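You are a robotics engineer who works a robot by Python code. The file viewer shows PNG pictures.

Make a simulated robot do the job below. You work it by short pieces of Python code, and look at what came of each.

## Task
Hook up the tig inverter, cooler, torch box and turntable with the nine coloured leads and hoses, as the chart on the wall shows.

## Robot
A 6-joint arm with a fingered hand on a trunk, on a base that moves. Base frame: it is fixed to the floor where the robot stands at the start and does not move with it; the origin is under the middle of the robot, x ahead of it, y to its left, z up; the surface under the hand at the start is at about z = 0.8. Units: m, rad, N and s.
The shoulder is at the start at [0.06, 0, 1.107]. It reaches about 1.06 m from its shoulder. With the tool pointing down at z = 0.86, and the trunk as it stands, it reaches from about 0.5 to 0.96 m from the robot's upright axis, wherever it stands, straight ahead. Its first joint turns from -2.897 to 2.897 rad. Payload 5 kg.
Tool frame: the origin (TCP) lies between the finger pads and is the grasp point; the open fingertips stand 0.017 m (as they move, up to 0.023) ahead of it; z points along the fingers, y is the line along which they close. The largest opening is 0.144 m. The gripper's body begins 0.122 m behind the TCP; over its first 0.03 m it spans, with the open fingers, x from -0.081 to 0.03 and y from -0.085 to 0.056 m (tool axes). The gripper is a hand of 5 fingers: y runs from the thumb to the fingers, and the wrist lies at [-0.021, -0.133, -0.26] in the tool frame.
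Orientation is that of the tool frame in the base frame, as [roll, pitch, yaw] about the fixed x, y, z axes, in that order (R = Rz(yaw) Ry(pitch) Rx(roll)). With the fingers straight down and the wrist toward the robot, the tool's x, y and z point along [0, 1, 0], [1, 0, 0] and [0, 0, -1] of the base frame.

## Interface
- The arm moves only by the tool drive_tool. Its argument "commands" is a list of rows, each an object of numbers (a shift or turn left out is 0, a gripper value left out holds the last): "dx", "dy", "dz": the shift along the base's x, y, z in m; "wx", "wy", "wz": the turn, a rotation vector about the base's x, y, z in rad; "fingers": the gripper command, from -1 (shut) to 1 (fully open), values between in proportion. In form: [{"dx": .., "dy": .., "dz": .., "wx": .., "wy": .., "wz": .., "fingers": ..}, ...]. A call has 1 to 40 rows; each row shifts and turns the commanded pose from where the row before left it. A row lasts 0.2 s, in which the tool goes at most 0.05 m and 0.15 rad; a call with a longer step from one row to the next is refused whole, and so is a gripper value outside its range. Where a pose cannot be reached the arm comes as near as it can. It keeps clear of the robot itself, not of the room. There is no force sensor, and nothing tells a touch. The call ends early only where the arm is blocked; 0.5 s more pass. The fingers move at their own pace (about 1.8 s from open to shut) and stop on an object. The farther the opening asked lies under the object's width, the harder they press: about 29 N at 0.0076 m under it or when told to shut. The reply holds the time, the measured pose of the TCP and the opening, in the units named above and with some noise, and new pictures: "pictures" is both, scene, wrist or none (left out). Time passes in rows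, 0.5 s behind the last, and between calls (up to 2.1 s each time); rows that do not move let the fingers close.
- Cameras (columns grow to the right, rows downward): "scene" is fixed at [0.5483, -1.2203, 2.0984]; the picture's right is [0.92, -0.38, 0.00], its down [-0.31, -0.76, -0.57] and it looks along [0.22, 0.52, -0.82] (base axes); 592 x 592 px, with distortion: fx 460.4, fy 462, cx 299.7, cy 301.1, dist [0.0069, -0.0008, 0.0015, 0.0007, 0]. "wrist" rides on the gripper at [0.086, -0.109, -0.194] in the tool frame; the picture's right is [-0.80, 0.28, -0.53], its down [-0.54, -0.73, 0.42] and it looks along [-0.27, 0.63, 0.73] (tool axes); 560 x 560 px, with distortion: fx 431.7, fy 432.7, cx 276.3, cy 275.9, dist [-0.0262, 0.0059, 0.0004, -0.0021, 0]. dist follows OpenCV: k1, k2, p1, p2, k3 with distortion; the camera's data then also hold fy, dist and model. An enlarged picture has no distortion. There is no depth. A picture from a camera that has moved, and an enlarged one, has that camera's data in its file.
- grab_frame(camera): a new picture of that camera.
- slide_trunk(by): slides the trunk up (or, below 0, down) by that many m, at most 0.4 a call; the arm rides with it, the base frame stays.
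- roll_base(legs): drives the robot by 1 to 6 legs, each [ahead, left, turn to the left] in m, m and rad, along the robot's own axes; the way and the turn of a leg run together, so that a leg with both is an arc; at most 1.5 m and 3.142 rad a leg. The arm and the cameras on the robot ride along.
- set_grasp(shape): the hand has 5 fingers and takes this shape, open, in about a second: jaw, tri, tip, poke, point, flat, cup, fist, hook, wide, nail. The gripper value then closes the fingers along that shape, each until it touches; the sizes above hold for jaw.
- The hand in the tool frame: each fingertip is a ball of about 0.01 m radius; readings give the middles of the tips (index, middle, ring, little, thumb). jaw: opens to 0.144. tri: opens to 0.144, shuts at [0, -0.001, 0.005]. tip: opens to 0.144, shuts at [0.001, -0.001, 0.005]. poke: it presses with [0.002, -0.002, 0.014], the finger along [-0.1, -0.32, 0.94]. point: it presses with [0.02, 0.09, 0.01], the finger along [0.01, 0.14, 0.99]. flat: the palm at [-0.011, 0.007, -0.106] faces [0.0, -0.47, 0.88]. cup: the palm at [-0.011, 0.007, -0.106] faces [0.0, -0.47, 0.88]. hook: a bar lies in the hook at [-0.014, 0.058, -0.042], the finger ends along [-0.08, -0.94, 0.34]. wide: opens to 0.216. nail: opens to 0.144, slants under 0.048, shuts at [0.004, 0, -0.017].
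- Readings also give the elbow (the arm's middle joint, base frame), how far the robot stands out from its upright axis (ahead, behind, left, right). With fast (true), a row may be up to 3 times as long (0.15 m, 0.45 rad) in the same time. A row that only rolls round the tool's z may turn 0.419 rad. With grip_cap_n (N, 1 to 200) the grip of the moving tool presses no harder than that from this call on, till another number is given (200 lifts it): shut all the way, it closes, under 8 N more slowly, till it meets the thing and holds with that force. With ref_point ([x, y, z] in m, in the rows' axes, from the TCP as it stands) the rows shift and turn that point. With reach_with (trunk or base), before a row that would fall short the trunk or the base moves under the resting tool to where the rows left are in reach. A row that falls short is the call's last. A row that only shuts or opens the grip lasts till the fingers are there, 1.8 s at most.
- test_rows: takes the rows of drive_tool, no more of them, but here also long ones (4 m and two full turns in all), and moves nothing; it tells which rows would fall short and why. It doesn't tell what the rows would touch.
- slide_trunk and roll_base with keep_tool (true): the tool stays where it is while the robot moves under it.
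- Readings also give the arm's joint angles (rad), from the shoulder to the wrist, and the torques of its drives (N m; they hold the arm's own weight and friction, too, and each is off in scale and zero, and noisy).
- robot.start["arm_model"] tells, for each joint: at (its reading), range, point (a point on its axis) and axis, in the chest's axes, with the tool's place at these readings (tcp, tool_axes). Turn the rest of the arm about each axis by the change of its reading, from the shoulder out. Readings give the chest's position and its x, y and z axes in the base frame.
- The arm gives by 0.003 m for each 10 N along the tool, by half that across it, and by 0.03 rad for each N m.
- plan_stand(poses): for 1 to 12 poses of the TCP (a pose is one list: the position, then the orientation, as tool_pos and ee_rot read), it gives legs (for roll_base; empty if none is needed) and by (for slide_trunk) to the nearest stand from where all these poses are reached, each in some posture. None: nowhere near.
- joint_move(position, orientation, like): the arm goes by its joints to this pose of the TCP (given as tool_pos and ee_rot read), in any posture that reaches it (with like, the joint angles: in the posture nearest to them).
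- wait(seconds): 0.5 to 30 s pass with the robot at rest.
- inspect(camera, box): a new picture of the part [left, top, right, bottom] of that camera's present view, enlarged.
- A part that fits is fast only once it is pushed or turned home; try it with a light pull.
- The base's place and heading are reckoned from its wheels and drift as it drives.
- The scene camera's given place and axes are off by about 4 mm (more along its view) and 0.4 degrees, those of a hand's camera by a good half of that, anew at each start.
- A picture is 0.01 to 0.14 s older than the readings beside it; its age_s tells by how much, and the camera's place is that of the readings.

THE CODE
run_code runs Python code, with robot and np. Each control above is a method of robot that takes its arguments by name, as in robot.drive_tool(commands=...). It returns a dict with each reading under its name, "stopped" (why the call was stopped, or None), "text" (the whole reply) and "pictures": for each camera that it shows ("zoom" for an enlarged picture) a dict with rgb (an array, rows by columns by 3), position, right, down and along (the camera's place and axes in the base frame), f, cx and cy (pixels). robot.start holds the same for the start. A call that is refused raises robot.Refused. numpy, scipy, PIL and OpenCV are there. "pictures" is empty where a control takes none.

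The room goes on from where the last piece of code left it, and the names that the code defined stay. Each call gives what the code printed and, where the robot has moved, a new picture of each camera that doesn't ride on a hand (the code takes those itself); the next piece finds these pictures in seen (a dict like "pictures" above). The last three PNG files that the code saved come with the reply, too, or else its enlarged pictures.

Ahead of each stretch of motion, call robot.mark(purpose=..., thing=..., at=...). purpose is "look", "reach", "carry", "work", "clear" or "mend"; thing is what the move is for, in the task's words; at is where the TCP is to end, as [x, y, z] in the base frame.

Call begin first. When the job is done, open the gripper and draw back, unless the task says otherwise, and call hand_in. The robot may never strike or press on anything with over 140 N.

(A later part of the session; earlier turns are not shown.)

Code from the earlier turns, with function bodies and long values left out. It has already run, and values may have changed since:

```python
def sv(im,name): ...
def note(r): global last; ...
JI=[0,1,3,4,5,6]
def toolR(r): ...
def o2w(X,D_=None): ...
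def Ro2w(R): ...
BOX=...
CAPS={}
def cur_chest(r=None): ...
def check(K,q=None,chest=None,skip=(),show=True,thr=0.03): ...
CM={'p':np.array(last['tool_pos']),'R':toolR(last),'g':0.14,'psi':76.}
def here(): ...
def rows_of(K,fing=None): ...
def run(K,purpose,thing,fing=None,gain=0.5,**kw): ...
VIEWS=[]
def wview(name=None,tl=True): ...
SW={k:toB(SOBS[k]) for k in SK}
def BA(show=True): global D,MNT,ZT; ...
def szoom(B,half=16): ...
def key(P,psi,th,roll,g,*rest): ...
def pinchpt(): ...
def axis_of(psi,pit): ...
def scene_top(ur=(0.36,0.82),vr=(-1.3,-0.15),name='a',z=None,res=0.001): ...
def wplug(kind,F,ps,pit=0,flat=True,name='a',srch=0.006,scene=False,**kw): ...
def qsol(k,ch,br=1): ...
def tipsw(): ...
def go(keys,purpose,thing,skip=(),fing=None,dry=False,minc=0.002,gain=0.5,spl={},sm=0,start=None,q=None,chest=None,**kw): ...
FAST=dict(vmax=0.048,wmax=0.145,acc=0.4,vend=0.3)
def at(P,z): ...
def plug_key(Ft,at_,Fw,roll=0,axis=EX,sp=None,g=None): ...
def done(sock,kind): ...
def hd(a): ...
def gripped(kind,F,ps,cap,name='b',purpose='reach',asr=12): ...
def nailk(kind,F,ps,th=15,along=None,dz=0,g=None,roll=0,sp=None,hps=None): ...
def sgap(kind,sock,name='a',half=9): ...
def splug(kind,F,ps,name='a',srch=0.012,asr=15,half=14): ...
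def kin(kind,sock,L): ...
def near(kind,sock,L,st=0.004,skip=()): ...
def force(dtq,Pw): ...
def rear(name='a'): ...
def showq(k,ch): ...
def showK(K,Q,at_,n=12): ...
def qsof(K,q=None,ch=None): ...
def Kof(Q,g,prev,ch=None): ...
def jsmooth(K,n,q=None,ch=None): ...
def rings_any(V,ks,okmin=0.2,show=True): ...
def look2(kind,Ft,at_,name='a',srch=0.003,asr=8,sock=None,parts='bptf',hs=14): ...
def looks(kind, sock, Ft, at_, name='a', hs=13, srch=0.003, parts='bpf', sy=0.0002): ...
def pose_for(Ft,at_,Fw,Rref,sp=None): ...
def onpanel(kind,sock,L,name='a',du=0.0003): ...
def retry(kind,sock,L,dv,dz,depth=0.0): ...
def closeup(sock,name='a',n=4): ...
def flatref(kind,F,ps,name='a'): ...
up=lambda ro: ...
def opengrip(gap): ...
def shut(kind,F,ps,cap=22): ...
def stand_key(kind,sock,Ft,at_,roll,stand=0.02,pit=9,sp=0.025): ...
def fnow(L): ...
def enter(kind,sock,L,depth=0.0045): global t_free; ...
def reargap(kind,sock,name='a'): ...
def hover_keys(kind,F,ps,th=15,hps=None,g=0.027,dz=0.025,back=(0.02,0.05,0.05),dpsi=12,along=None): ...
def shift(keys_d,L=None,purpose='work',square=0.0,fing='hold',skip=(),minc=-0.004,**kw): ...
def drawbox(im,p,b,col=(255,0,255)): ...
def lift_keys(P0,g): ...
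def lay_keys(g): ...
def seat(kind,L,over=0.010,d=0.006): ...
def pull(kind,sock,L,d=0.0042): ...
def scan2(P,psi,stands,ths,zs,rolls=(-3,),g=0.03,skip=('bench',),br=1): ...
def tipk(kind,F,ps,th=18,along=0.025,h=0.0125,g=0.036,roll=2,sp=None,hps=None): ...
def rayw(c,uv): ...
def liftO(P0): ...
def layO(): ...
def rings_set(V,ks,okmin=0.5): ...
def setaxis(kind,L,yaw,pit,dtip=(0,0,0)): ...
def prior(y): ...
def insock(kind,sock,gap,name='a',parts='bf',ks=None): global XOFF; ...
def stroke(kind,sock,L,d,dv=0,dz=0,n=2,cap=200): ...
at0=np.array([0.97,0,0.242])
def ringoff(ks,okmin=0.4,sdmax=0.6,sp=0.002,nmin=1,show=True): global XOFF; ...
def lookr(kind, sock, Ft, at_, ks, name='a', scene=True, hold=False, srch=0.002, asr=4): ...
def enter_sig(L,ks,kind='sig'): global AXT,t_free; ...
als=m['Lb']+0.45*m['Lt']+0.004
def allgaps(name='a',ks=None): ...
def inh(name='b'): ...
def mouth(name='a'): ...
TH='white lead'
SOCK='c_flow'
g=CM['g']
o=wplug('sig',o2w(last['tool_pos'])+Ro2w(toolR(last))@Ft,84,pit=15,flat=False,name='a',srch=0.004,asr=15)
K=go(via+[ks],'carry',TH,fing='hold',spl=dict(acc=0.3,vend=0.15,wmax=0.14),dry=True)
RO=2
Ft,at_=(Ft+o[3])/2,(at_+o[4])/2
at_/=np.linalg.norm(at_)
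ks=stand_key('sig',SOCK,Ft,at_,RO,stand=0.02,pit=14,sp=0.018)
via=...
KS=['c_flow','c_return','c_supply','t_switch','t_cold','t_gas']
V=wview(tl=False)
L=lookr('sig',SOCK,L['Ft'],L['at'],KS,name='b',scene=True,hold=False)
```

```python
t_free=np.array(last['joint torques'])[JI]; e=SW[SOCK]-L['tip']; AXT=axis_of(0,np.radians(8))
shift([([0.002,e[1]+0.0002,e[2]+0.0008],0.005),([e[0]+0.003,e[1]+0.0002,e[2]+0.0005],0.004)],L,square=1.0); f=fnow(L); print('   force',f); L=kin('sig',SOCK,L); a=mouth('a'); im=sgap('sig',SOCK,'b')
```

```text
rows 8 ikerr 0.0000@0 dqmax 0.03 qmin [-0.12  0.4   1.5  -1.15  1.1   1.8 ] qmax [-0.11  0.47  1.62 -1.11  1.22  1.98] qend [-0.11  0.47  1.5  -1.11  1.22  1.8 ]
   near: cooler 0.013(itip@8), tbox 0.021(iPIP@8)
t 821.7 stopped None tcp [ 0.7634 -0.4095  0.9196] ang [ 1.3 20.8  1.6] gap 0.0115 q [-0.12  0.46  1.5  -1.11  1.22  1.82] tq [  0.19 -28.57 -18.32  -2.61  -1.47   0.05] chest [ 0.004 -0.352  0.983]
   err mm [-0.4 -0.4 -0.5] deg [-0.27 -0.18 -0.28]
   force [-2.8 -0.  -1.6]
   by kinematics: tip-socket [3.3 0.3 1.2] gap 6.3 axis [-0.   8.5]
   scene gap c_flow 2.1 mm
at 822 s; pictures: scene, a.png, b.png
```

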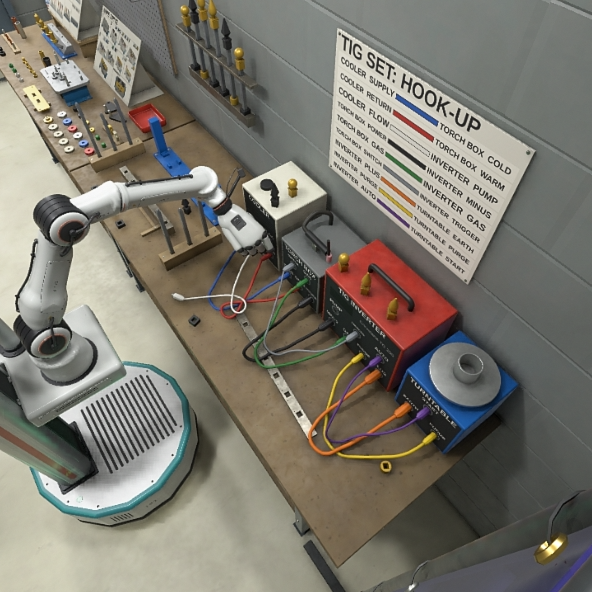

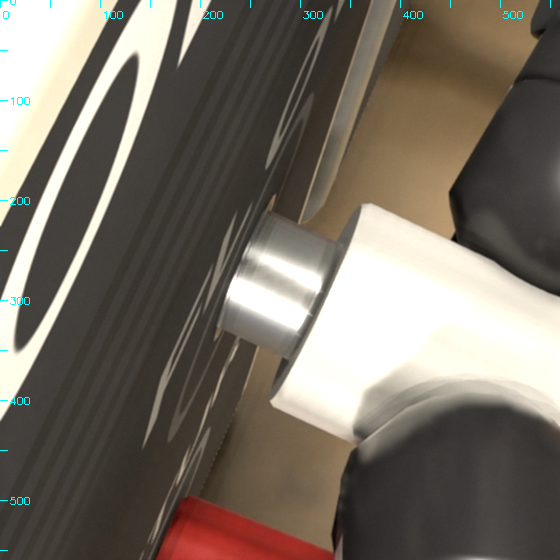

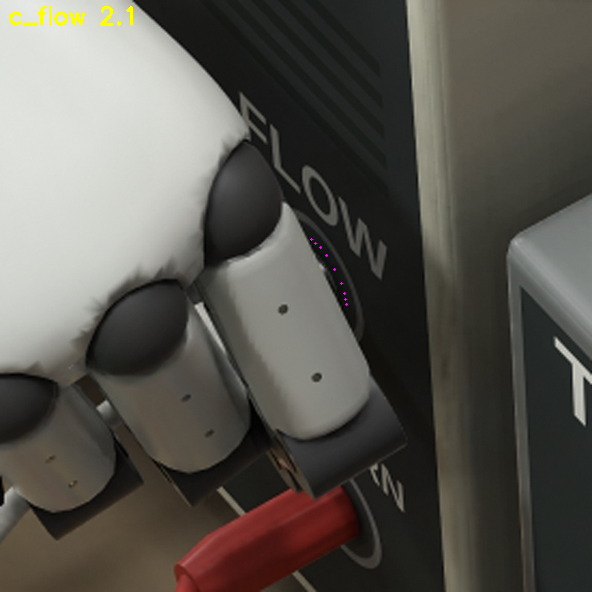

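```python
AXT=axis_of(np.radians(-2.5),np.radians(2))
shift([([0.003,0,-0.0005],0.005)],L,square=1.0); f=fnow(L); print('   force',f); L=kin('sig',SOCK,L)
L=stroke('sig',SOCK,L,SW[SOCK][0]-L['F'][0]+0.0075,0.0008,0.0,cap=200); reargap('sig',SOCK,'a')
```

```text
rows 9 ikerr 0.0000@8 dqmax 0.02 qmin [-0.12  0.47  1.32 -1.11  1.22  1.61] qmax [-0.11  0.56  1.5  -1.09  1.43  1.8 ] qend [-0.11  0.56  1.32 -1.09  1.43  1.61]
   near: cooler 0.009(ttip@9), tbox 0.018(iPIP@9)
t 823.7 stopped None tcp [ 0.7635 -0.4096  0.9225] ang [-1.5 14.3  2.1] gap 0.0115 q [-0.11  0.55  1.33 -1.1   1.43  1.62] tq [ -0.35 -29.93 -18.22  -2.7   -2.05   0.2 ] chest [ 0.004 -0.352  0.983]
   err mm [-1.6 -1.7 -0.1] deg [-0.23 -0.24 -0.38]
   force [-4.7 -0.5 -2. ]
   by kinematics: tip-socket [ 5.3 -0.4  0.9] gap 4.3 axis [-2.5  1.9]
rows 0 ikerr 0.0000@0 dqmax 0.00 qmin [-0.11  0.59  1.26 -1.1   1.45  1.59] qmax [-0.11  0.59  1.26 -1.1   1.45  1.59] qend [-0.11  0.59  1.26 -1.1   1.45  1.59]
   near: cooler -0.002(ttip@0), tbox 0.007(iPIP@0)
t 824.5 stopped None tcp [ 0.7708 -0.4086  0.9235] ang [-1.6 14.   2.2] gap 0.0115 q [-0.11  0.59  1.28 -1.1   1.45  1.6 ] tq [ -3.11 -30.63 -21.23  -2.63  -4.1    0.43] chest [ 0.003 -0.352  0.984]
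   err mm [-6.1 -1.4  0.9] deg [-0.11  0.04 -0.52]
   tips world [array([ 0.7702, -0.4252,  0.9394]), array([ 0.7668, -0.3919,  0.942 ])] [0.0039, 0.016, -0.0161] [0.0, -0.0172, -0.0184]
   force [-13.7  -3.6  -2.2]
   by kinematics: tip-socket [13.5 -0.3  1.3] gap -3.8 axis [-2.8  1.7]
at 825 s; pictures: scene, a.png
```

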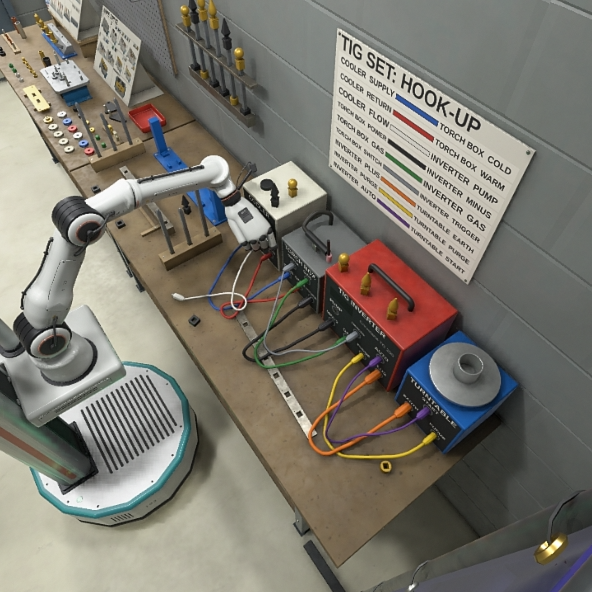

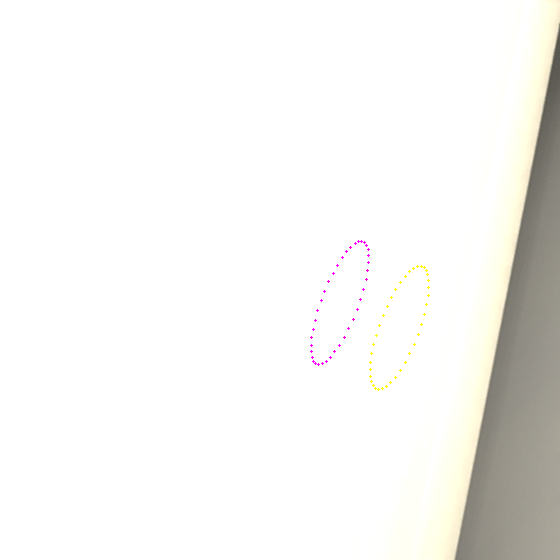

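```python
S=SW[SOCK]; k=np.array(here()); ka=k.copy(); ka[:3]=o2w(last['tool_pos'])+[-0.002,0.0,-0.0005]; ka[6]=0.028
run(np.array([k,ka,ka,ka]),'work',TH,gain=0.0)
tg=S+[-0.0015-als,0,0.0003]
go([key(tg+[0.012,0,0.003],-1,23,2,0.028,0.012),key(tg,0,32,2,0.026,0.007)],'work',TH,gain=0.3,spl=dict(acc=0.3,vend=0.1),minc=-0.006); tipsw()
im=sgap('sig',SOCK,'b',half=9); L=insock('sig',SOCK,0.0015,ks=KS,parts='bf')
```

```text
t 825.6 stopped None tcp [ 0.7681 -0.4095  0.9223] ang [-1.2 14.1  2.2] gap 0.025 q [-0.11  0.57  1.31 -1.1   1.44  1.61] tq [  0.04 -29.84 -15.93  -2.25  -0.77  -0.06] chest [ 0.005 -0.351  0.984]
   err mm [-0.7 -1.  -0.7] deg [-0.11 -0.02 -0.12]
rows 13 ikerr 0.0000@0 dqmax 0.06 qmin [-0.13  0.36  1.31 -1.24  1.02  1.61] qmax [-0.11  0.57  1.73 -1.09  1.43  2.21] qend [-0.13  0.36  1.73 -1.24  1.02  2.21]
   near: cooler 0.006(ttip@0), tbox 0.013(iPIP@0)
t 828.6 stopped None tcp [ 0.7529 -0.4103  0.9182] ang [-0.3 31.8  1.8] gap 0.0267 q [-0.13  0.36  1.73 -1.24  1.02  2.21] tq [ -0.16 -24.84 -16.34  -2.19  -0.45  -0.11] chest [ 0.005 -0.351  0.984]
   err mm [-0.4 -1.4 -0.4] deg [-0.22  0.18 -0.32]
   tips world [array([ 0.7467, -0.4345,  0.9316]), array([ 0.7454, -0.386 ,  0.9354])] [0.0023, 0.0238, -0.0152] [0.0022, -0.0248, -0.018]
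   scene gap c_flow 0.4 mm
      c_flow [0.  0.8 1.6] 0.0147 0.71 0.05 True
      c_return [0.  0.7 2.2] 0.0147 0.78 0.04 True
      t_switch [0.  1.8 1.6] 0.0147 0.71 0.06 True
      t_cold [0.  1.5 2.1] 0.0147 0.76 0.06 True
      t_gas [0.  2.3 1.7] 0.0147 0.78 0.05 True
   rings ['c_flow', 'c_return', 't_switch', 't_cold', 't_gas'] shift [-0.2  0.2  0. ] res 0.2
plug face [ 0.7849 -0.4095  0.9348] psi -0.1 pitch 1.0 n [42, 37] inl 1.00 sd mm [0.05 0.06 0.1 ] [0.2 0.3]
   face-socket [-0.1  0.   0.1] axis off pinch [-0.5 -0.7  0.8] along 39.8 pinch-socket [-39.9  -0.6   0.3]
at 829 s; pictures: scene, b.png, a.png
```

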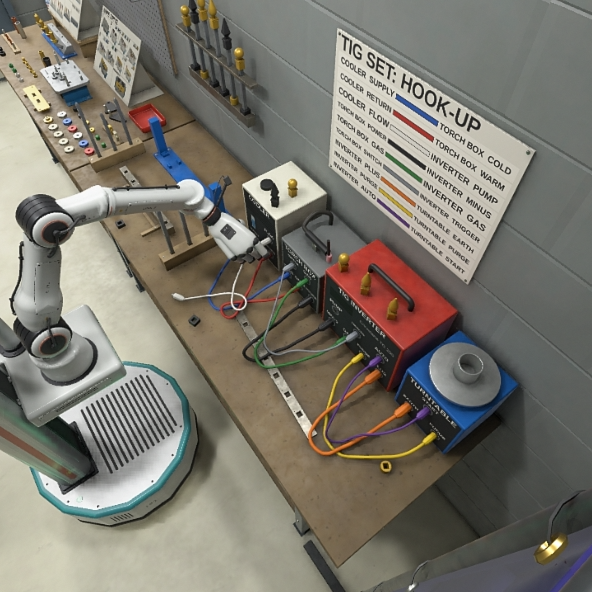

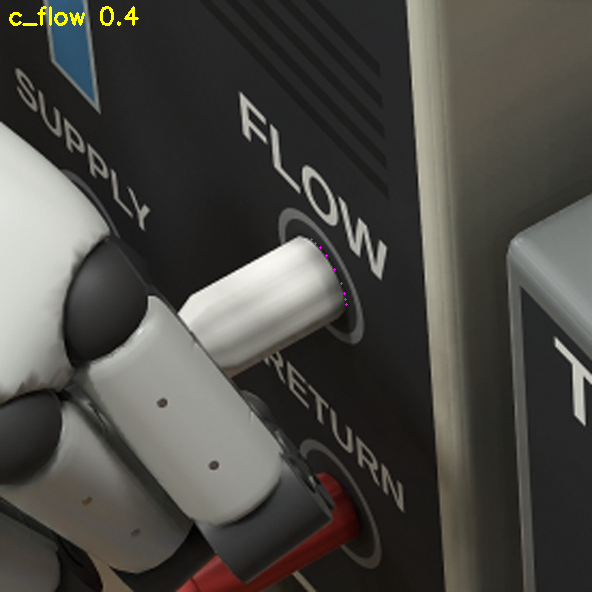

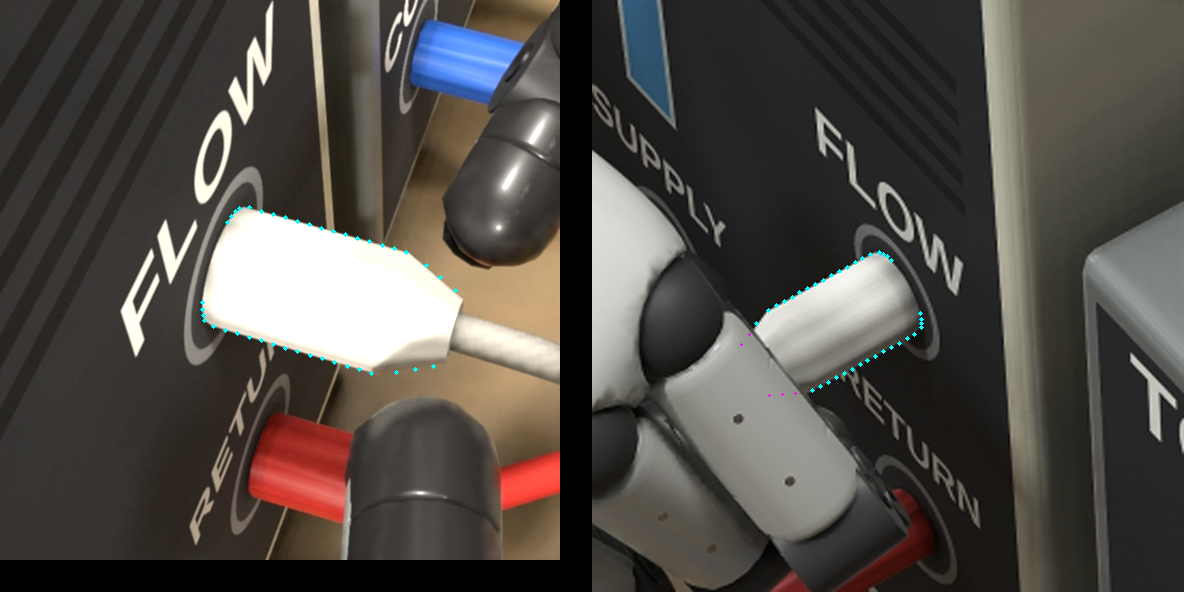

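```python
done(SOCK,'sig')
a=szoom([0.57,-0.47,0.83],28); sv(np.array(a['rgb']),'b')
F,ps=splug('sig',[0.44,-0.32],115,'a',half=11,srch=0.01,asr=15)
scan2(at(F-0.018*hd(ps),0.0145),ps,[(0.005,-0.353,0)],(14,),(0.984,),g=0.027)
print(CAPS.keys()); print(BOX)
```

```text
plug face [ 0.4412 -0.329   0.8097] psi 117.9 pitch 0.0 n [62] inl 1.00 sd mm [0.07 0.18 0.2 ] [0.2 0.2]
   (0.005, -0.353) 0.984 psi 118 th 14 ro -3 [ 0.42  0.01  2.48  0.95  0.86 -2.  ] collar 0.042(lDIP)
dict_keys(['collar', 'gcollar', 'flat', 'P_t_cold', 'P_c_supply', 'torch', 'tcap', 'those', 'P_t_warm', 'P_c_return', 'P_t_power', 'P_i_minus', 'P_t_gas', 'P_i_gas', 'col0', 'col1', 'col2', 'col3', 'P_i_purge', 'P_u_purge', 'P_i_plus', 'P_u_earth', 'P_u_start', 'P_i_auto', 'P_i_trigger', 'P_t_switch', 'P_c_flow'])
{'bench': [0.384, 0.985, -1.28, 2.5, 0.75, np.float64(0.8003685817791814)], 'wall': [0.985, 1.2, -2, 2.5, 0, 2.5], 'cooler': [0.785, 0.985, -0.462, -0.262, 0.8, 1.07], 'cap': [0.825, 0.868, -0.341, -0.297, 1.07, 1.09], 'tbox': [0.785, 0.985, -0.68, -0.48, 0.8, 1.01], 'inv': [0.785, 0.985, -1.018, -0.699, 0.8, 1.07], 'handle': [0.877, 0.896, -0.948, -0.77, 1.07, 1.118], 'turn': [0.785, 0.985, -1.245, -1.045, 0.8, 1.04], 'pipe': [0.85, 0.92, -1.19, -1.11, 1.0, 1.1], 'rack': [0.468, 0.699, -0.214, -0.171, 0.8, 0.852], 'pk1': [0.502, 0.518, -0.203, -0.185, 0.8, 1.072], 'pk2': [0.572, 0.588, -0.203, -0.185, 0.8, 1.037], 'pk3': [0.642, 0.658, -0.203, -0.185, 0.8, 1.107], 'rack2': [0.468, 0.699, 0.441, 0.484, 0.8, 0.852], 'pk4': [0.502, 0.518, 0.451, 0.469, 0.8, 1.107], 'pk5': [0.572, 0.588, 0.451, 0.469, 0.8, 1.037], 'pk6': [0.642, 0.658, 0.451, 0.469, 0.8, 1.072], 'post1': [0.735, 0.772, -0.123, -0.08600000000000001, 0.8, 0.974], 'post2': [0.735, 0.772, 0.369, 0.40599999999999997, 0.8, 0.974], 'jig':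 [0.714, 0.794, -0.133, 0.407, 0.8, 0.824], 'rail': [0.534, 0.569, -0.07300000000000001, 0.347, 0.8, 0.842], 'screen': [-1.5, 0.55, -1.6, -1.4, 0, 2.0], 'wallrack': [0.933, 0.99, -0.15, 0.355, 1.1, 1.5], 'peg': [0.955, 0.99, 0.52, 1.3, 1.0, 1.6]}
at 829 s; pictures: b.png, a.png
```

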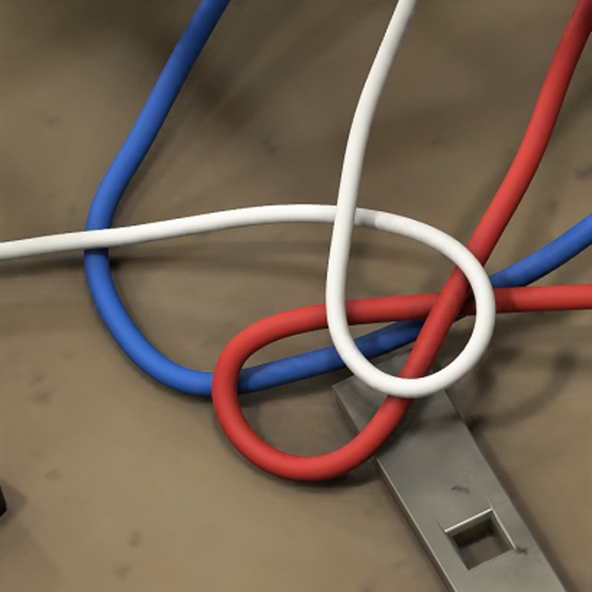

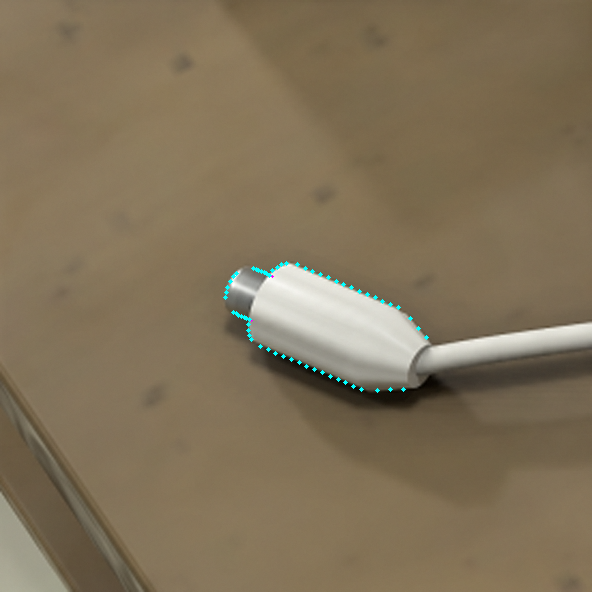

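```python
g=0.029; Pp=at(F-0.0185*hd(ps),0.0145)
kh=nailk('sig',F,ps,th=13,along=0.0185,dz=0.028,roll=-3,g=g,sp=0.02)
k=np.array(here()); k2=k.copy(); k2[:3]+=[-0.012,-0.001,0.035]; k2[6]=g
keys=[list(k2)+[0.025],key([0.675,-0.43,1.0],14,14,2,g),key([0.60,-0.44,1.0],50,3,0,g),key([0.53,-0.41,0.955],90,5,-2,g),key([0.475,-0.365,0.89],113,11,-3,g,0.028),kh]
K=go(keys,'reach',TH,skip=['P_c_flow'],spl=FAST,dry=True); showK(K,go.Q,at0,n=12); print(robot.test_rows(commands=rows_of(K,None)[:40])['text'][:60])
```

```text
rows 22 ikerr 0.0000@7 dqmax 0.40 qmin [-0.13 -0.24  1.73 -1.24  0.56 -1.91] qmax [0.41 0.36 2.47 0.87 1.12 2.21] qend [ 0.41 -0.07  2.47  0.87  0.89 -1.91]
   near: cooler 0.027(ttip@0)
      [ 0.753 -0.409  0.918] [-0. 32.  2.] pin [ 0.95 -0.01  0.31] [-0.13  0.36  1.73 -1.24  1.02  2.21]
      [ 0.747 -0.41   0.936] [-0. 32.  2.] pin [ 0.95 -0.01  0.31] [-0.13  0.33  1.73 -1.22  1.04  2.17]
      [ 0.734 -0.412  0.957] [ 1. 30.  2.] pin [0.96 0.02 0.27] [-0.12  0.27  1.73 -1.17  1.07  2.05]
      [ 0.713 -0.418  0.966] [ 6. 24.  2.] pin [0.98 0.1  0.18] [-0.09  0.23  1.74 -1.09  1.09  1.83]
      [ 0.691 -0.425  0.975] [11. 18.  2.] pin [0.98 0.19 0.07] [-0.06  0.19  1.74 -1.02  1.12  1.59]
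      [ 0.67  -0.43   0.981] [18. 14.  2.] pin [ 0.95  0.31 -0.01] [-0.04  0.14  1.76 -0.97  1.12  1.39]
      [ 0.651 -0.433  0.982] [26. 10.  1.] pin [ 0.9   0.43 -0.06] [-0.01  0.09  1.81 -0.92  1.06  1.23]
      [ 0.634 -0.436  0.982] [33.  8.  1.] pin [ 0.83  0.55 -0.1 ] [ 0.01  0.03  1.87 -0.87  0.99  1.08]
      [ 0.618 -0.437  0.981] [41.  6.  0.] pin [ 0.74  0.66 -0.14] [ 0.04 -0.02  1.94 -0.8   0.91  0.92]
      [ 0.602 -0.437  0.977] [49.  5.  0.] pin [ 0.64  0.75 -0.16] [ 0.07 -0.08  2.   -0.7   0.81  0.75]
      [ 0.586 -0.434  0.972] [58.  4. -0.] pin [ 0.53  0.83 -0.17] [ 0.11 -0.13  2.07 -0.57  0.72  0.54]
      [ 0.572 -0.429  0.964] [66.  4. -1.] pin [ 0.4   0.9  -0.18] [ 0.15 -0.18  2.14 -0.38  0.63  0.28]
      [ 0.558 -0.423  0.955] [74.  4. -1.] pin [ 0.27  0.95 -0.17] [ 0.2  -0.21  2.19 -0.12  0.57 -0.07]
      [ 0.543 -0.417  0.945] [82.  5. -2.] pin [ 0.13  0.98 -0.16] [ 0.25 -0.23  2.24  0.16  0.56 -0.47]
      [ 0.53  -0.409  0.934] [89.  5. -2.] pin [ 0.02  0.99 -0.15] [ 0.3  -0.24  2.28  0.38  0.6  -0.8 ]
      [ 0.52  -0.402  0.924] [94.  6. -2.] pin [-0.06  0.99 -0.13] [ 0.33 -0.24  2.3   0.5   0.64 -1.01]
      [ 0.51  -0.394  0.913] [99.  7. -2.] pin [-0.14  0.98 -0.12] [ 0.35 -0.23  2.33  0.6   0.7  -1.21]
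      [ 0.499 -0.384  0.9  ] [103.   8.  -3.] pin [-0.22  0.97 -0.1 ] [ 0.38 -0.21  2.35  0.67  0.75 -1.38]
      [ 0.488 -0.375  0.887] [108.  10.  -3.] pin [-0.3   0.95 -0.08] [ 0.4  -0.18  2.37  0.72  0.82 -1.53]
      [ 0.476 -0.365  0.87 ] [112.  11.  -3.] pin [-0.37  0.93 -0.05] [ 0.41 -0.15  2.4   0.75  0.87 -1.67]
      [ 0.467 -0.357  0.854] [115.  12.  -3.] pin [-0.41  0.91 -0.04] [ 0.41 -0.13  2.42  0.79  0.89 -1.76]
      [ 0.458 -0.35   0.838] [116.  12.  -3.] pin [-0.44  0.9  -0.03] [ 0.41 -0.1   2.45  0.83  0.89 -1.83]
      [ 0.45  -0.344  0.822] [118.  13.  -3.] pin [-0.47  0.88 -0.02] [ 0.41 -0.07  2.47  0.87  0.89 -1.91]
      [ 0.45  -0.344  0.822] [118.  13.  -3.] pin [-0.47  0.88 -0.02] [ 0.41 -0.07  2.47  0.87  0.89 -1.91]
every row is in reach
fingertips at the last pose, as now be
at 829 s; pictures: scene
```

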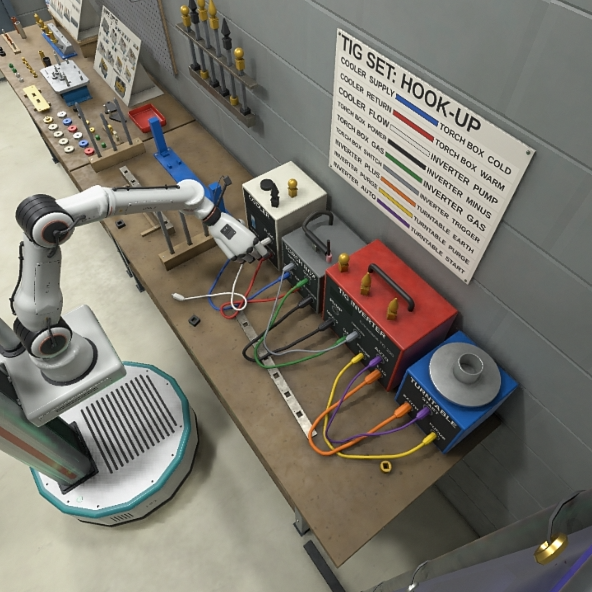

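```python
keys[2]=keys[2]+[0.018]
go(keys,'reach',TH,skip=['P_c_flow'],spl=FAST); XOFF=np.zeros(6)
im=sgap('sig','c_flow','b')
o=wplug('sig',F,ps,name='a',srch=0.005,parts='bpf'); VIEWS.pop(); print('scene-wrist',((F-o[0])*1000).round(1))
```

```text
rows 30 ikerr 0.0000@26 dqmax 0.40 qmin [-0.13 -0.24  1.73 -1.24  0.56 -1.91] qmax [0.41 0.36 2.47 0.87 1.13 2.21] qend [ 0.41 -0.07  2.47  0.87  0.89 -1.91]
   near: cooler 0.027(ttip@0)
t 835.5 stopped None tcp [ 0.4508 -0.3433  0.822 ] ang [117.7  12.9  -3.1] gap 0.029 q [ 0.41 -0.07  2.47  0.87  0.88 -1.91] tq [ -0.13 -12.89 -13.36   1.7    1.2   -0.03] chest [ 0.004 -0.353  0.984]
   err mm [0.5 0.7 0.3] deg [-0.08 -0.16 -0.18]
   scene gap c_flow 0.4 mm
plug face [ 0.4412 -0.3278  0.8097] psi 117.9 pitch 0.0 n [47] inl 0.91 sd mm [0.12 0.06 0.2 ] [0.2 0.2]
   in tool: face [ 0.0146 -0.0016  0.0157] axis [ 0.975 -0.003  0.222] pinch pt [-0.0066 -0.0016  0.0292] along 0.0187 tool [ 0.4503 -0.343   0.8218]
scene-wrist [ 0.  -1.2  0. ]
at 836 s; pictures: scene, b.png, a.png
```

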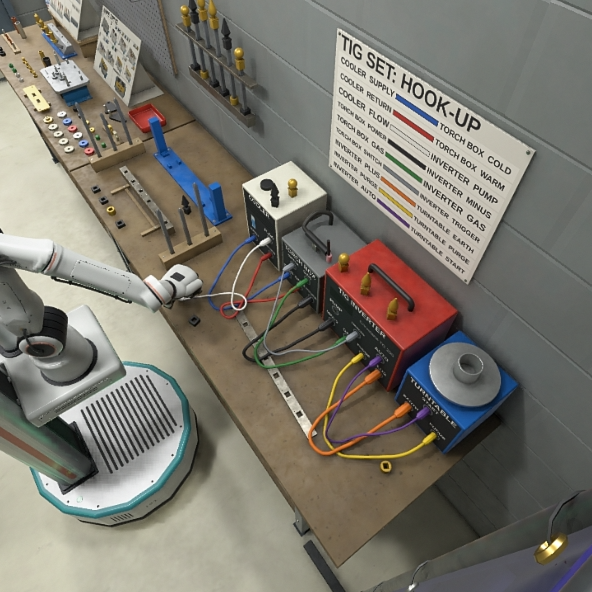

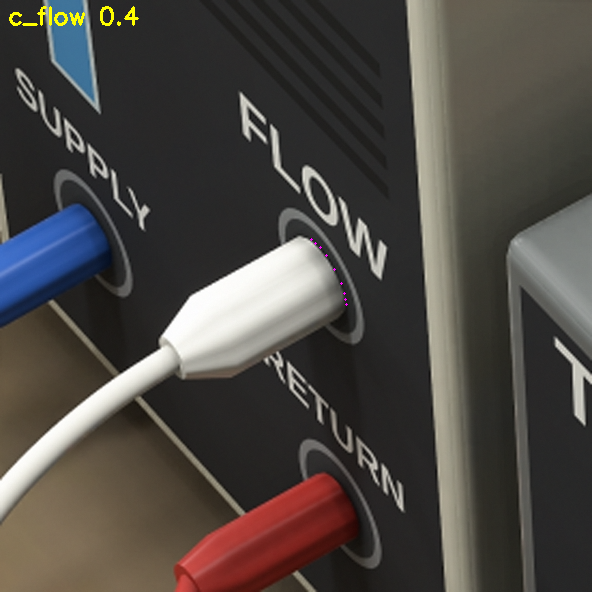

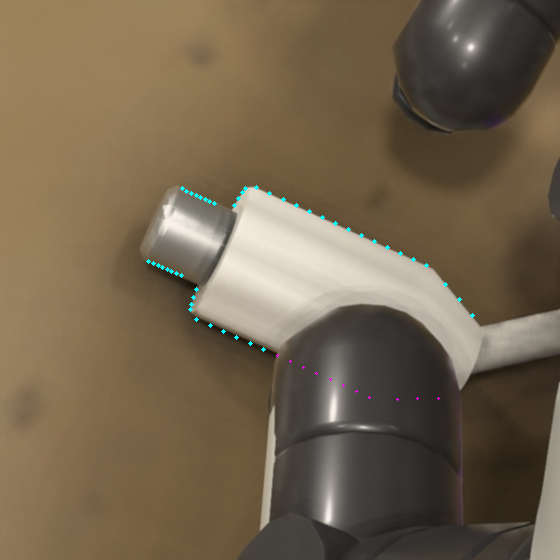

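```python
F,ps=o[0],o[1]; CM['g']=0.029
k=nailk('sig',F,ps,th=14,along=0.0185,dz=0.003,roll=-3,sp=0.008,g=0.029); k[:2]=np.array(k[:2])+0.0005*hd(ps-90)[:2]
t0=np.array(last['joint torques'])[JI]
go([k],'reach',TH,skip=['bench'],gain=0.2,minc=-0.002,spl=dict(acc=0.3,vend=0.1)); print('   touch',force(np.array(last['joint torques'])[JI]-t0,pinchpt())[0])
Ft,at_=gripped('sig',F,ps,22)
SOCK='i_pump'; RO=5; g=CM['g']; P=pinchpt()
via=[key(P+[0.0,-0.008,0.045],117,13,-2,g,0.02),key([0.452,-0.44,0.895],105,10,-1,g,0.03),key([0.465,-0.56,0.91],84,5,1,g,0.028),key([0.505,-0.665,0.95],58,3,2,g,0.025)]
via2=[key([0.58,-0.735,1.01],28,12,4,g,0.035),key([0.685,-0.757,0.975],4,26,5,g,0.028)]
ks=stand_key('sig',SOCK,Ft,at_,RO,stand=0.02,pit=14,sp=0.018)
K=go(via+via2+[ks],'carry',TH,fing='hold',skip=['bench'],spl=dict(acc=0.35,vend=0.15,wmax=0.145),dry=True); showK(K,go.Q,at_,n=12)
for ro in (0,3,6): print(ro,end=' '); k=np.array(plug_key(Ft,at_,SW[SOCK]+[0.004,0,0],ro,axis=axis_of(np.radians(-2.5),np.radians(2)))[:7]); check([k],q=qsol(k,cur_chest()))
```

```text
rows 4 ikerr 0.0000@0 dqmax 0.02 qmin [ 0.41 -0.07  2.47  0.87  0.86 -1.99] qmax [ 0.41  0.01  2.48  0.95  0.88 -1.9 ] qend [ 0.41  0.01  2.48  0.95  0.86 -1.99]
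   near: 
t 836.8 stopped None tcp [ 0.4508 -0.3421  0.7954] ang [118.2  14.1  -3.1] gap 0.029 q [ 0.42  0.01  2.47  0.94  0.87 -2.  ] tq [ -0.06 -13.82 -12.03   1.61   1.4   -0.04] chest [ 0.004 -0.353  0.984]
   err mm [ 0.3  0.2 -1.3] deg [ 0.12 -0.1   0.29]
   touch [ 2.3 -0.1 -1.2]
t 838.3 stopped None tcp [ 0.4502 -0.3417  0.7951] ang [118.2  14.1  -3.1] gap 0.0132 q [ 0.42  0.01  2.47  0.95  0.87 -2.  ] tq [ -0.17 -13.62 -12.04   1.59   1.49  -0.06] chest [ 0.004 -0.353  0.984]
   tips [0.0039, 0.0148, -0.0178] [0.0035, -0.0186, -0.0187]
   tips world [array([ 0.4626, -0.3357,  0.8141]), array([ 0.4335, -0.352 ,  0.813 ])] [0.0039, 0.0148, -0.0178] [0.0035, -0.0186, -0.0187]
plug face [ 0.4404 -0.3293  0.8096] psi 120.8 pitch 0.1 n [52] inl 0.98 sd mm [0.12 0.06 0.19] [0.2 0.2]
   in tool: face [ 0.0181 -0.0016 -0.0095] axis [ 0.97  -0.046  0.238] pinch pt [-0.0011 -0.0008  0.0042] along 0.0167 tool [ 0.4497 -0.3417  0.7961]
rows 30 ikerr 0.0000@0 dqmax 0.20 qmin [ 0.41 -0.18  1.39 -0.74  0.63 -2.  ] qmax [0.73 0.55 2.48 0.95 0.92 1.46] qend [ 0.49  0.55  1.39 -0.74  0.73  1.46]
   near: P_i_trigger 0.030(iPIP@30)
      [ 0.451 -0.342  0.796] [118.  14.  -3.] pin [-0.51  0.86  0.  ] [ 0.41  0.01  2.48  0.95  0.86 -2.  ]
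      [ 0.45  -0.35   0.831] [117.  13.  -2.] pin [-0.49  0.87 -0.01] [ 0.42 -0.09  2.45  0.82  0.9  -1.84]
      [ 0.451 -0.393  0.858] [111.  12.  -2.] pin [-0.4   0.91 -0.04] [ 0.51 -0.15  2.42  0.71  0.92 -1.73]
      [ 0.454 -0.448  0.876] [103.  10.  -1.] pin [-0.27  0.96 -0.07] [ 0.6  -0.18  2.38  0.65  0.91 -1.63]
      [ 0.459 -0.502  0.885] [94.  7.  0.] pin [-0.12  0.99 -0.11] [ 0.67 -0.17  2.34  0.61  0.84 -1.49]
      [ 0.467 -0.555  0.894] [84.  5.  1.] pin [ 0.05  0.99 -0.14] [ 0.71 -0.14  2.28  0.54  0.75 -1.3 ]
      [ 0.478 -0.597  0.906] [75.  4.  1.] pin [ 0.21  0.97 -0.16] [ 0.73 -0.11  2.21  0.44  0.68 -1.05]
      [ 0.492 -0.634  0.92 ] [66.  4.  2.] pin [ 0.36  0.92 -0.17] [ 0.72 -0.06  2.12  0.28  0.63 -0.76]
      [ 0.511 -0.667  0.937] [56.  4.  2.] pin [ 0.51  0.85 -0.16] [ 0.71 -0.01  2.01  0.09  0.64 -0.43]
      [ 0.54  -0.699  0.961] [44.  7.  3.] pin [ 0.68  0.72 -0.11] [ 0.69  0.07  1.87 -0.12  0.7  -0.06]
      [ 0.575 -0.724  0.98 ] [31. 11.  4.] pin [ 0.83  0.56 -0.04] [ 0.67  0.15  1.73 -0.26  0.76  0.27]
      [ 0.61  -0.738  0.981] [22. 16.  4.] pin [0.91 0.41 0.04] [ 0.64  0.23  1.65 -0.36  0.76  0.55]
      [ 0.648 -0.747  0.971] [13. 21.  5.] pin [0.96 0.26 0.12] [ 0.6   0.3   1.59 -0.46  0.73  0.86]
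      [ 0.689 -0.754  0.956] [ 5. 25.  5.] pin [0.97 0.11 0.2 ] [ 0.55  0.39  1.53 -0.6   0.7   1.19]
      [ 0.719 -0.757  0.937] [ 1. 27.  5.] pin [0.97 0.04 0.23] [ 0.52  0.47  1.46 -0.68  0.71  1.35]
      [ 0.744 -0.759  0.919] [-1. 28.  5.] pin [ 0.97 -0.    0.24] [ 0.49  0.55  1.39 -0.74  0.73  1.46]
      [ 0.744 -0.759  0.919] [-1. 28.  5.] pin [ 0.97 -0.    0.24] [ 0.49  0.55  1.39 -0.74  0.73  1.46]
0 rows 0 ikerr 0.0000@0 dqmax 0.00 qmin [ 0.4   0.77  1.   -0.97  1.18  1.29] qmax [ 0.4   0.77  1.   -0.97  1.18  1.29] qend [ 0.4   0.77  1.   -0.97  1.18  1.29]
   near: inv -0.001(tIP@0), tbox 0.016(tIP@0), tcap 0.017(cam@0)
3 rows 0 ikerr 0.0000@0 dqmax 0.00 qmin [ 0.41  0.78  0.96 -0.9   1.2   1.22] qmax [ 0.41  0.78  0.96 -0.9   1.2   1.22] qend [ 0.41  0.78  0.96 -0.9   1.2   1.22]
   near: inv -0.000(tIP@0), tbox 0.016(tIP@0), tcap 0.019(cam@0), P_i_trigger 0.027(iPIP@0)
6 rows 0 ikerr 0.0000@0 dqmax 0.00 qmin [ 0.43  0.8   0.92 -0.84  1.24  1.16] qmax [ 0.43  0.8   0.92 -0.84  1.24  1.16] qend [ 0.43  0.8   0.92 -0.84  1.24  1.16]
   near: inv -0.000(ttip@0), tbox 0.017(tIP@0), tcap 0.024(cam@0), P_i_trigger 0.024(iPIP@0)
at 838 s; pictures: scene, b.png
```

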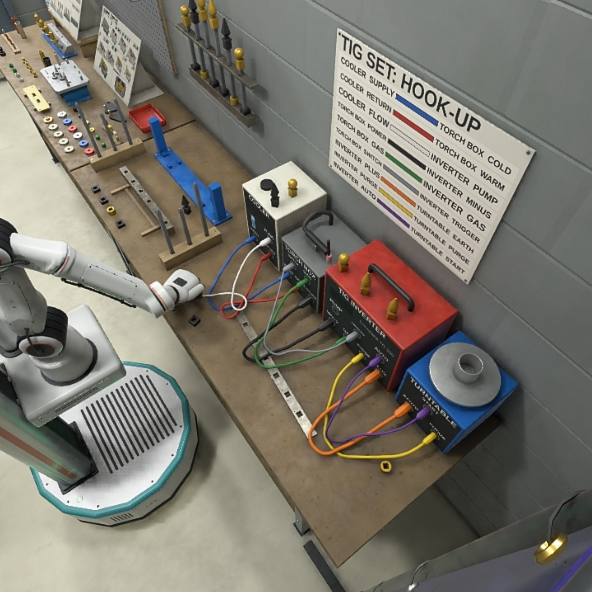

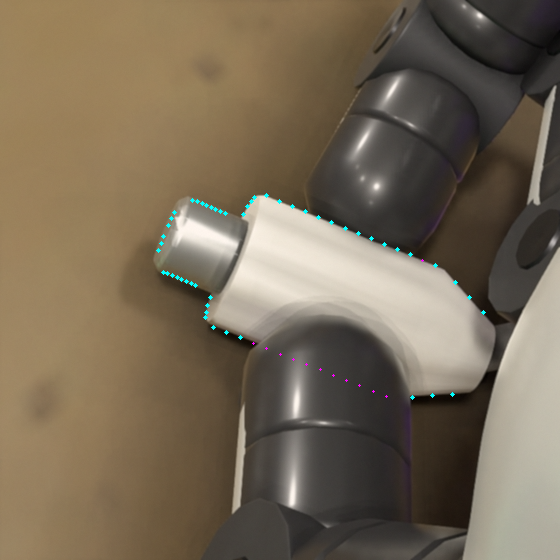

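```python
go(via,'carry',TH,fing='hold',skip=['bench'],spl=dict(acc=0.35,vend=0.25,wmax=0.145)); tipsw()
T=scene_top((0.3,0.85),(-0.9,-0.2),'a'); V=wview('b',tl=False); VIEWS.pop()
```

```text
rows 16 ikerr 0.0000@0 dqmax 0.16 qmin [ 0.41 -0.18  2.04  0.1   0.62 -2.  ] qmax [ 0.73  0.01  2.48  0.95  0.92 -0.49] qend [ 0.72 -0.02  2.04  0.1   0.62 -0.49]
   near: 
t 842.7 stopped None tcp [ 0.5028 -0.6676  0.9337] ang [58.1  3.2  1.9] gap 0.0118 q [ 0.72 -0.02  2.04  0.11  0.62 -0.5 ] tq [ -0.05 -18.64 -17.35   0.69  -1.67  -0.04] chest [ 0.004 -0.354  0.984]
   err mm [-0.6 -1.1  1.4] deg [ 0.09 -0.15  0.08]
   tips world [array([ 0.5183, -0.6724,  0.9488]), array([ 0.4888, -0.6566,  0.9519])] [0.0049, 0.0152, -0.0154] [0.0029, -0.0183, -0.0175]
at 843 s; pictures: scene, a.png, b.png
```

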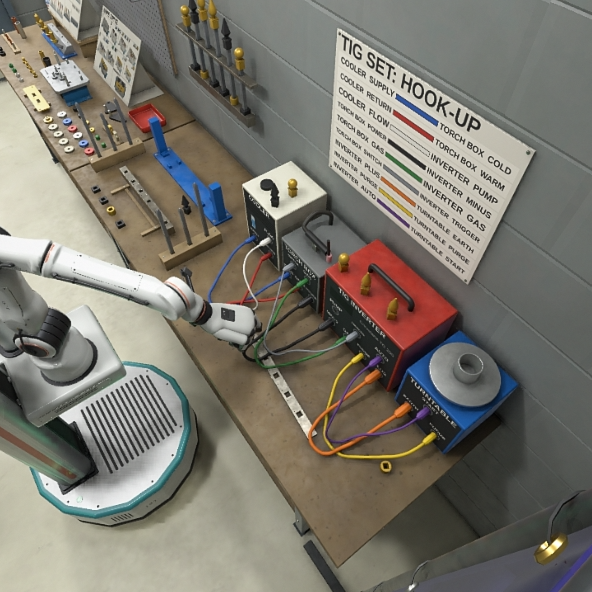

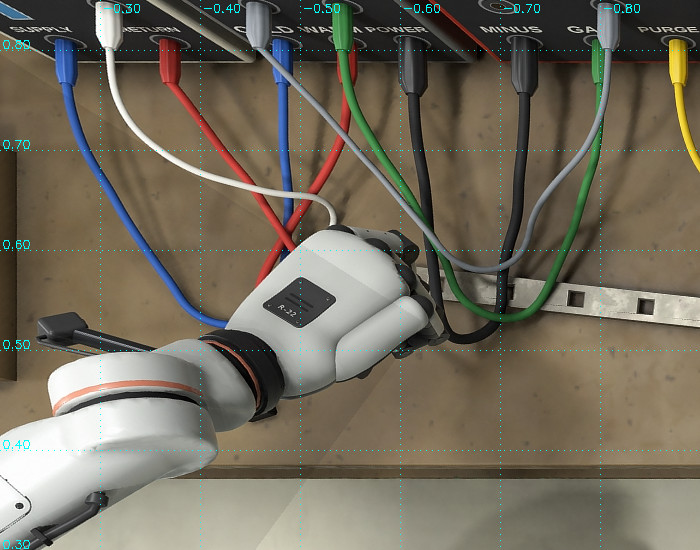

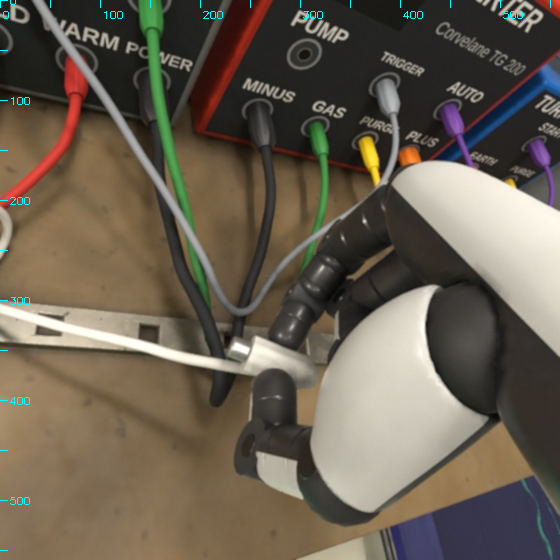

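```python
go(via2+[ks],'carry',TH,fing='hold',skip=['bench'],spl=dict(acc=0.35,vend=0.15,wmax=0.145)); tipsw()
KS=['i_pump','i_trigger','i_minus','i_gas','i_purge','i_auto']
V=wview(tl=False); rings_set(V,KS)
if len(V['rings'])>=2: BA()
else: VIEWS.pop()
XOFF=np.zeros(6)
L=lookr('sig',SOCK,Ft,at_,KS,name='b',srch=0.004,asr=10)
T=scene_top((0.3,0.85),(-0.9,-0.2),'a')
```

```text
rows 15 ikerr 0.0000@0 dqmax 0.18 qmin [ 0.49 -0.02  1.39 -0.74  0.62 -0.49] qmax [0.72 0.55 2.04 0.1  0.76 1.46] qend [ 0.49  0.55  1.39 -0.74  0.73  1.46]
   near: P_i_trigger 0.030(iPIP@15)
t 846.9 stopped None tcp [ 0.7434 -0.7586  0.9176] ang [-1.2 27.9  5.7] gap 0.0118 q [ 0.49  0.55  1.4  -0.73  0.72  1.46] tq [  0.43 -31.18 -18.27  -1.15  -1.65  -0.08] chest [ 0.004 -0.353  0.984]
   err mm [-0.6  0.3 -0.9] deg [ 0.15 -0.32  0.16]
   tips world [array([ 0.7401, -0.7752,  0.9319]), array([ 0.7381, -0.7419,  0.9361])] [0.0049, 0.0152, -0.0154] [0.0029, -0.0183, -0.0175]
   i_pump [ 0.   0.3 -0. ] 0.0147 1.0 0.04 True
   i_trigger [0.  0.8 0.3] 0.0148 0.72 0.09 True
   i_minus [0.  0.2 0. ] 0.0149 0.71 0.16 True
   i_gas [0.  0.6 0.5] 0.0148 0.83 0.21 True
   i_purge [0.  1.2 1.1] 0.0148 0.47 0.08 False
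   i_auto [0.  1.9 0.7] 0.0147 0.72 0.07 True
rms 0.45 views 25 scene [12.7  7.5 -9.3  0.4  2.4  0.4] 
he [ 1.3  1.9  0.   1.5 -3.4  0.6] +- [0.6 0.3 1.  0.5 0.4 0.8] D [ -7.5 -10.    0.   -2.1] rows 0.8598 0.9348 ZT 0.8001 +- 0.0011 span 0.8845
      i_pump [ 0.   0.2 -0.2] 0.0147 1.0 0.04 True
      i_trigger [0.  0.5 0.1] 0.0148 0.72 0.08 True
      i_minus [ 0.   0.2 -0.1] 0.0149 0.71 0.16 True
      i_gas [0.  0.5 0.2] 0.0148 0.83 0.21 True
      i_purge [0.  0.9 0.8] 0.0148 0.47 0.07 True
      i_auto [0.  1.4 0.4] 0.0147 0.72 0.06 True
   rings ['i_pump', 'i_trigger', 'i_minus', 'i_gas', 'i_purge', 'i_auto'] shift [-0.1 -0.   0.5] res 0.9
plug face [ 0.7554 -0.7588  0.9353] psi 0.7 pitch 14.5 n [52, 27] inl 0.94 sd mm [0.06 0.05 0.12] [0.3 0.6]
   tip-socket mm [-20.2   0.4   2.9] | in tool [ 0.0186 -0.0021 -0.0091] [ 0.97  -0.058  0.236] th 13.7 e 4.5 along 17.3 | tool-cmd [-0.4 -0.3  0.3]
at 847 s; pictures: scene, b.png, a.png
```

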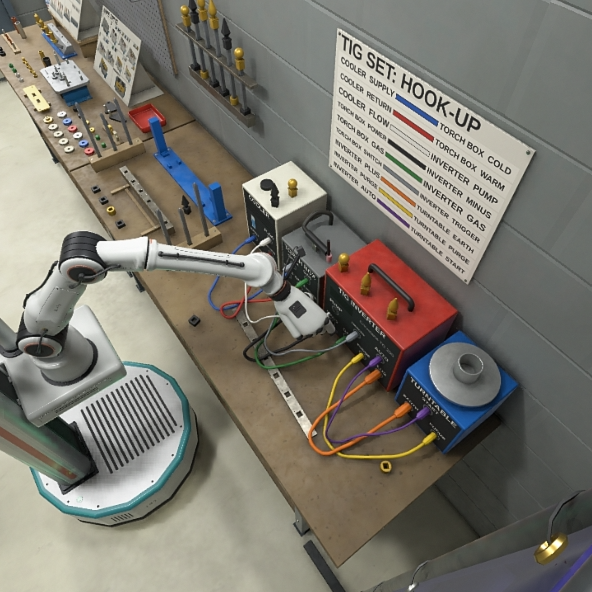

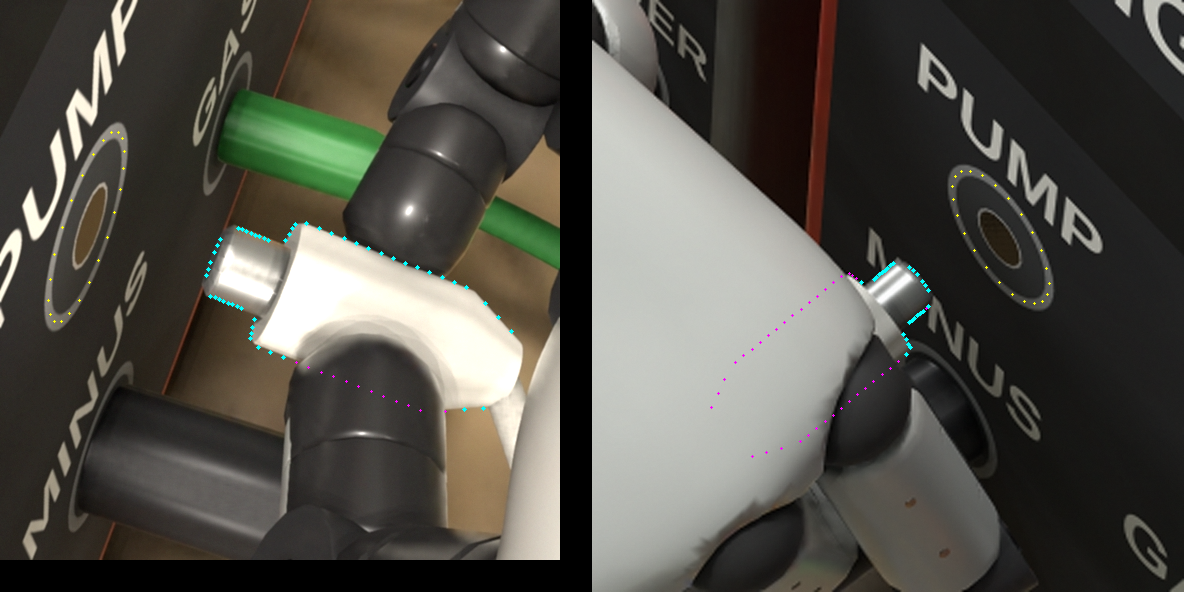

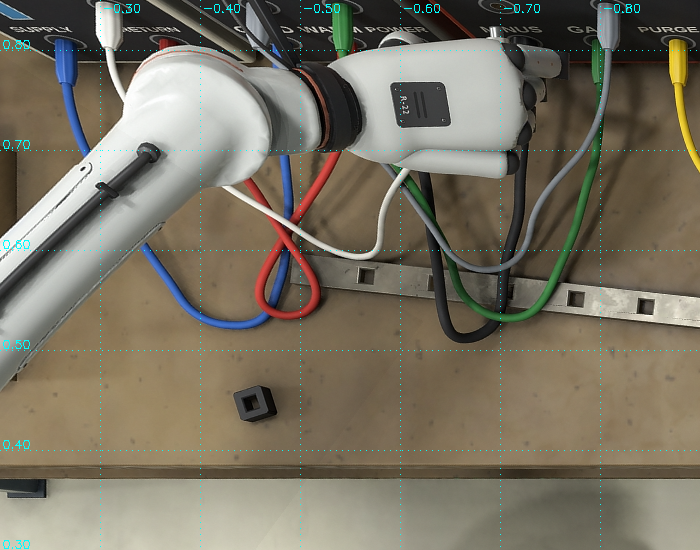

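```python
AXT=axis_of(0,np.radians(14)); L=near('sig',SOCK,L,st=0.0045)
L=lookr('sig',SOCK,L['Ft'],L['at'],KS,name='b',scene=True,hold=False); a=mouth('a')
```

```text
rows 2 ikerr 0.0000@0 dqmax 0.05 qmin [ 0.48  0.55  1.32 -0.75  0.72  1.45] qmax [ 0.49  0.6   1.4  -0.74  0.77  1.46] qend [ 0.48  0.6   1.32 -0.75  0.77  1.45]
   near: inv 0.019(ttip@2), P_i_trigger 0.021(iPIP@2)
t 847.6 stopped None tcp [ 0.7597 -0.7581  0.915 ] ang [-1.9 26.9  5.4] gap 0.0118 q [ 0.48  0.6   1.32 -0.75  0.78  1.44] tq [ -0.17 -32.44 -17.56  -1.41  -1.76  -0.03] chest [ 0.004 -0.353  0.985]
   err mm [ 0.5  0.8 -0.4] deg [-0.25  0.37  0.11]
   by kinematics: tip-socket [-4.2  1.  -0.5] gap 13.6 axis [ 0.2 13.4]
      i_pump [0.  1.5 2.3] 0.0147 1.0 0.04 True
      i_trigger [0.  2.3 2. ] 0.0147 0.72 0.09 True
      i_minus [0.  1.2 2.7] 0.0148 0.71 0.17 True
      i_gas [0.  1.8 2.6] 0.0147 0.83 0.26 False
      i_purge [0.  2.1 2.4] 0.0148 0.47 0.15 True
      i_auto [0.  3.3 2.1] 0.0147 0.76 0.09 True
   rings ['i_pump', 'i_trigger', 'i_minus', 'i_purge', 'i_auto'] shift [-0.5 -0.4  0.7] res 1.1
plug face [ 0.7707 -0.7587  0.9321] psi 1.5 pitch 16.7 n [52, 25] inl 0.99 sd mm [0.06 0.05 0.12] [0.3 0.6]
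   tip-socket mm [-5.   0.7  0.1] | in tool [ 0.0183 -0.002  -0.0092] [ 0.979 -0.084  0.183] th 10.6 e 5.5 along 16.7 | tool-cmd [-0.6  0.2  0.2]
at 848 s; pictures: scene, b.png, a.png
```

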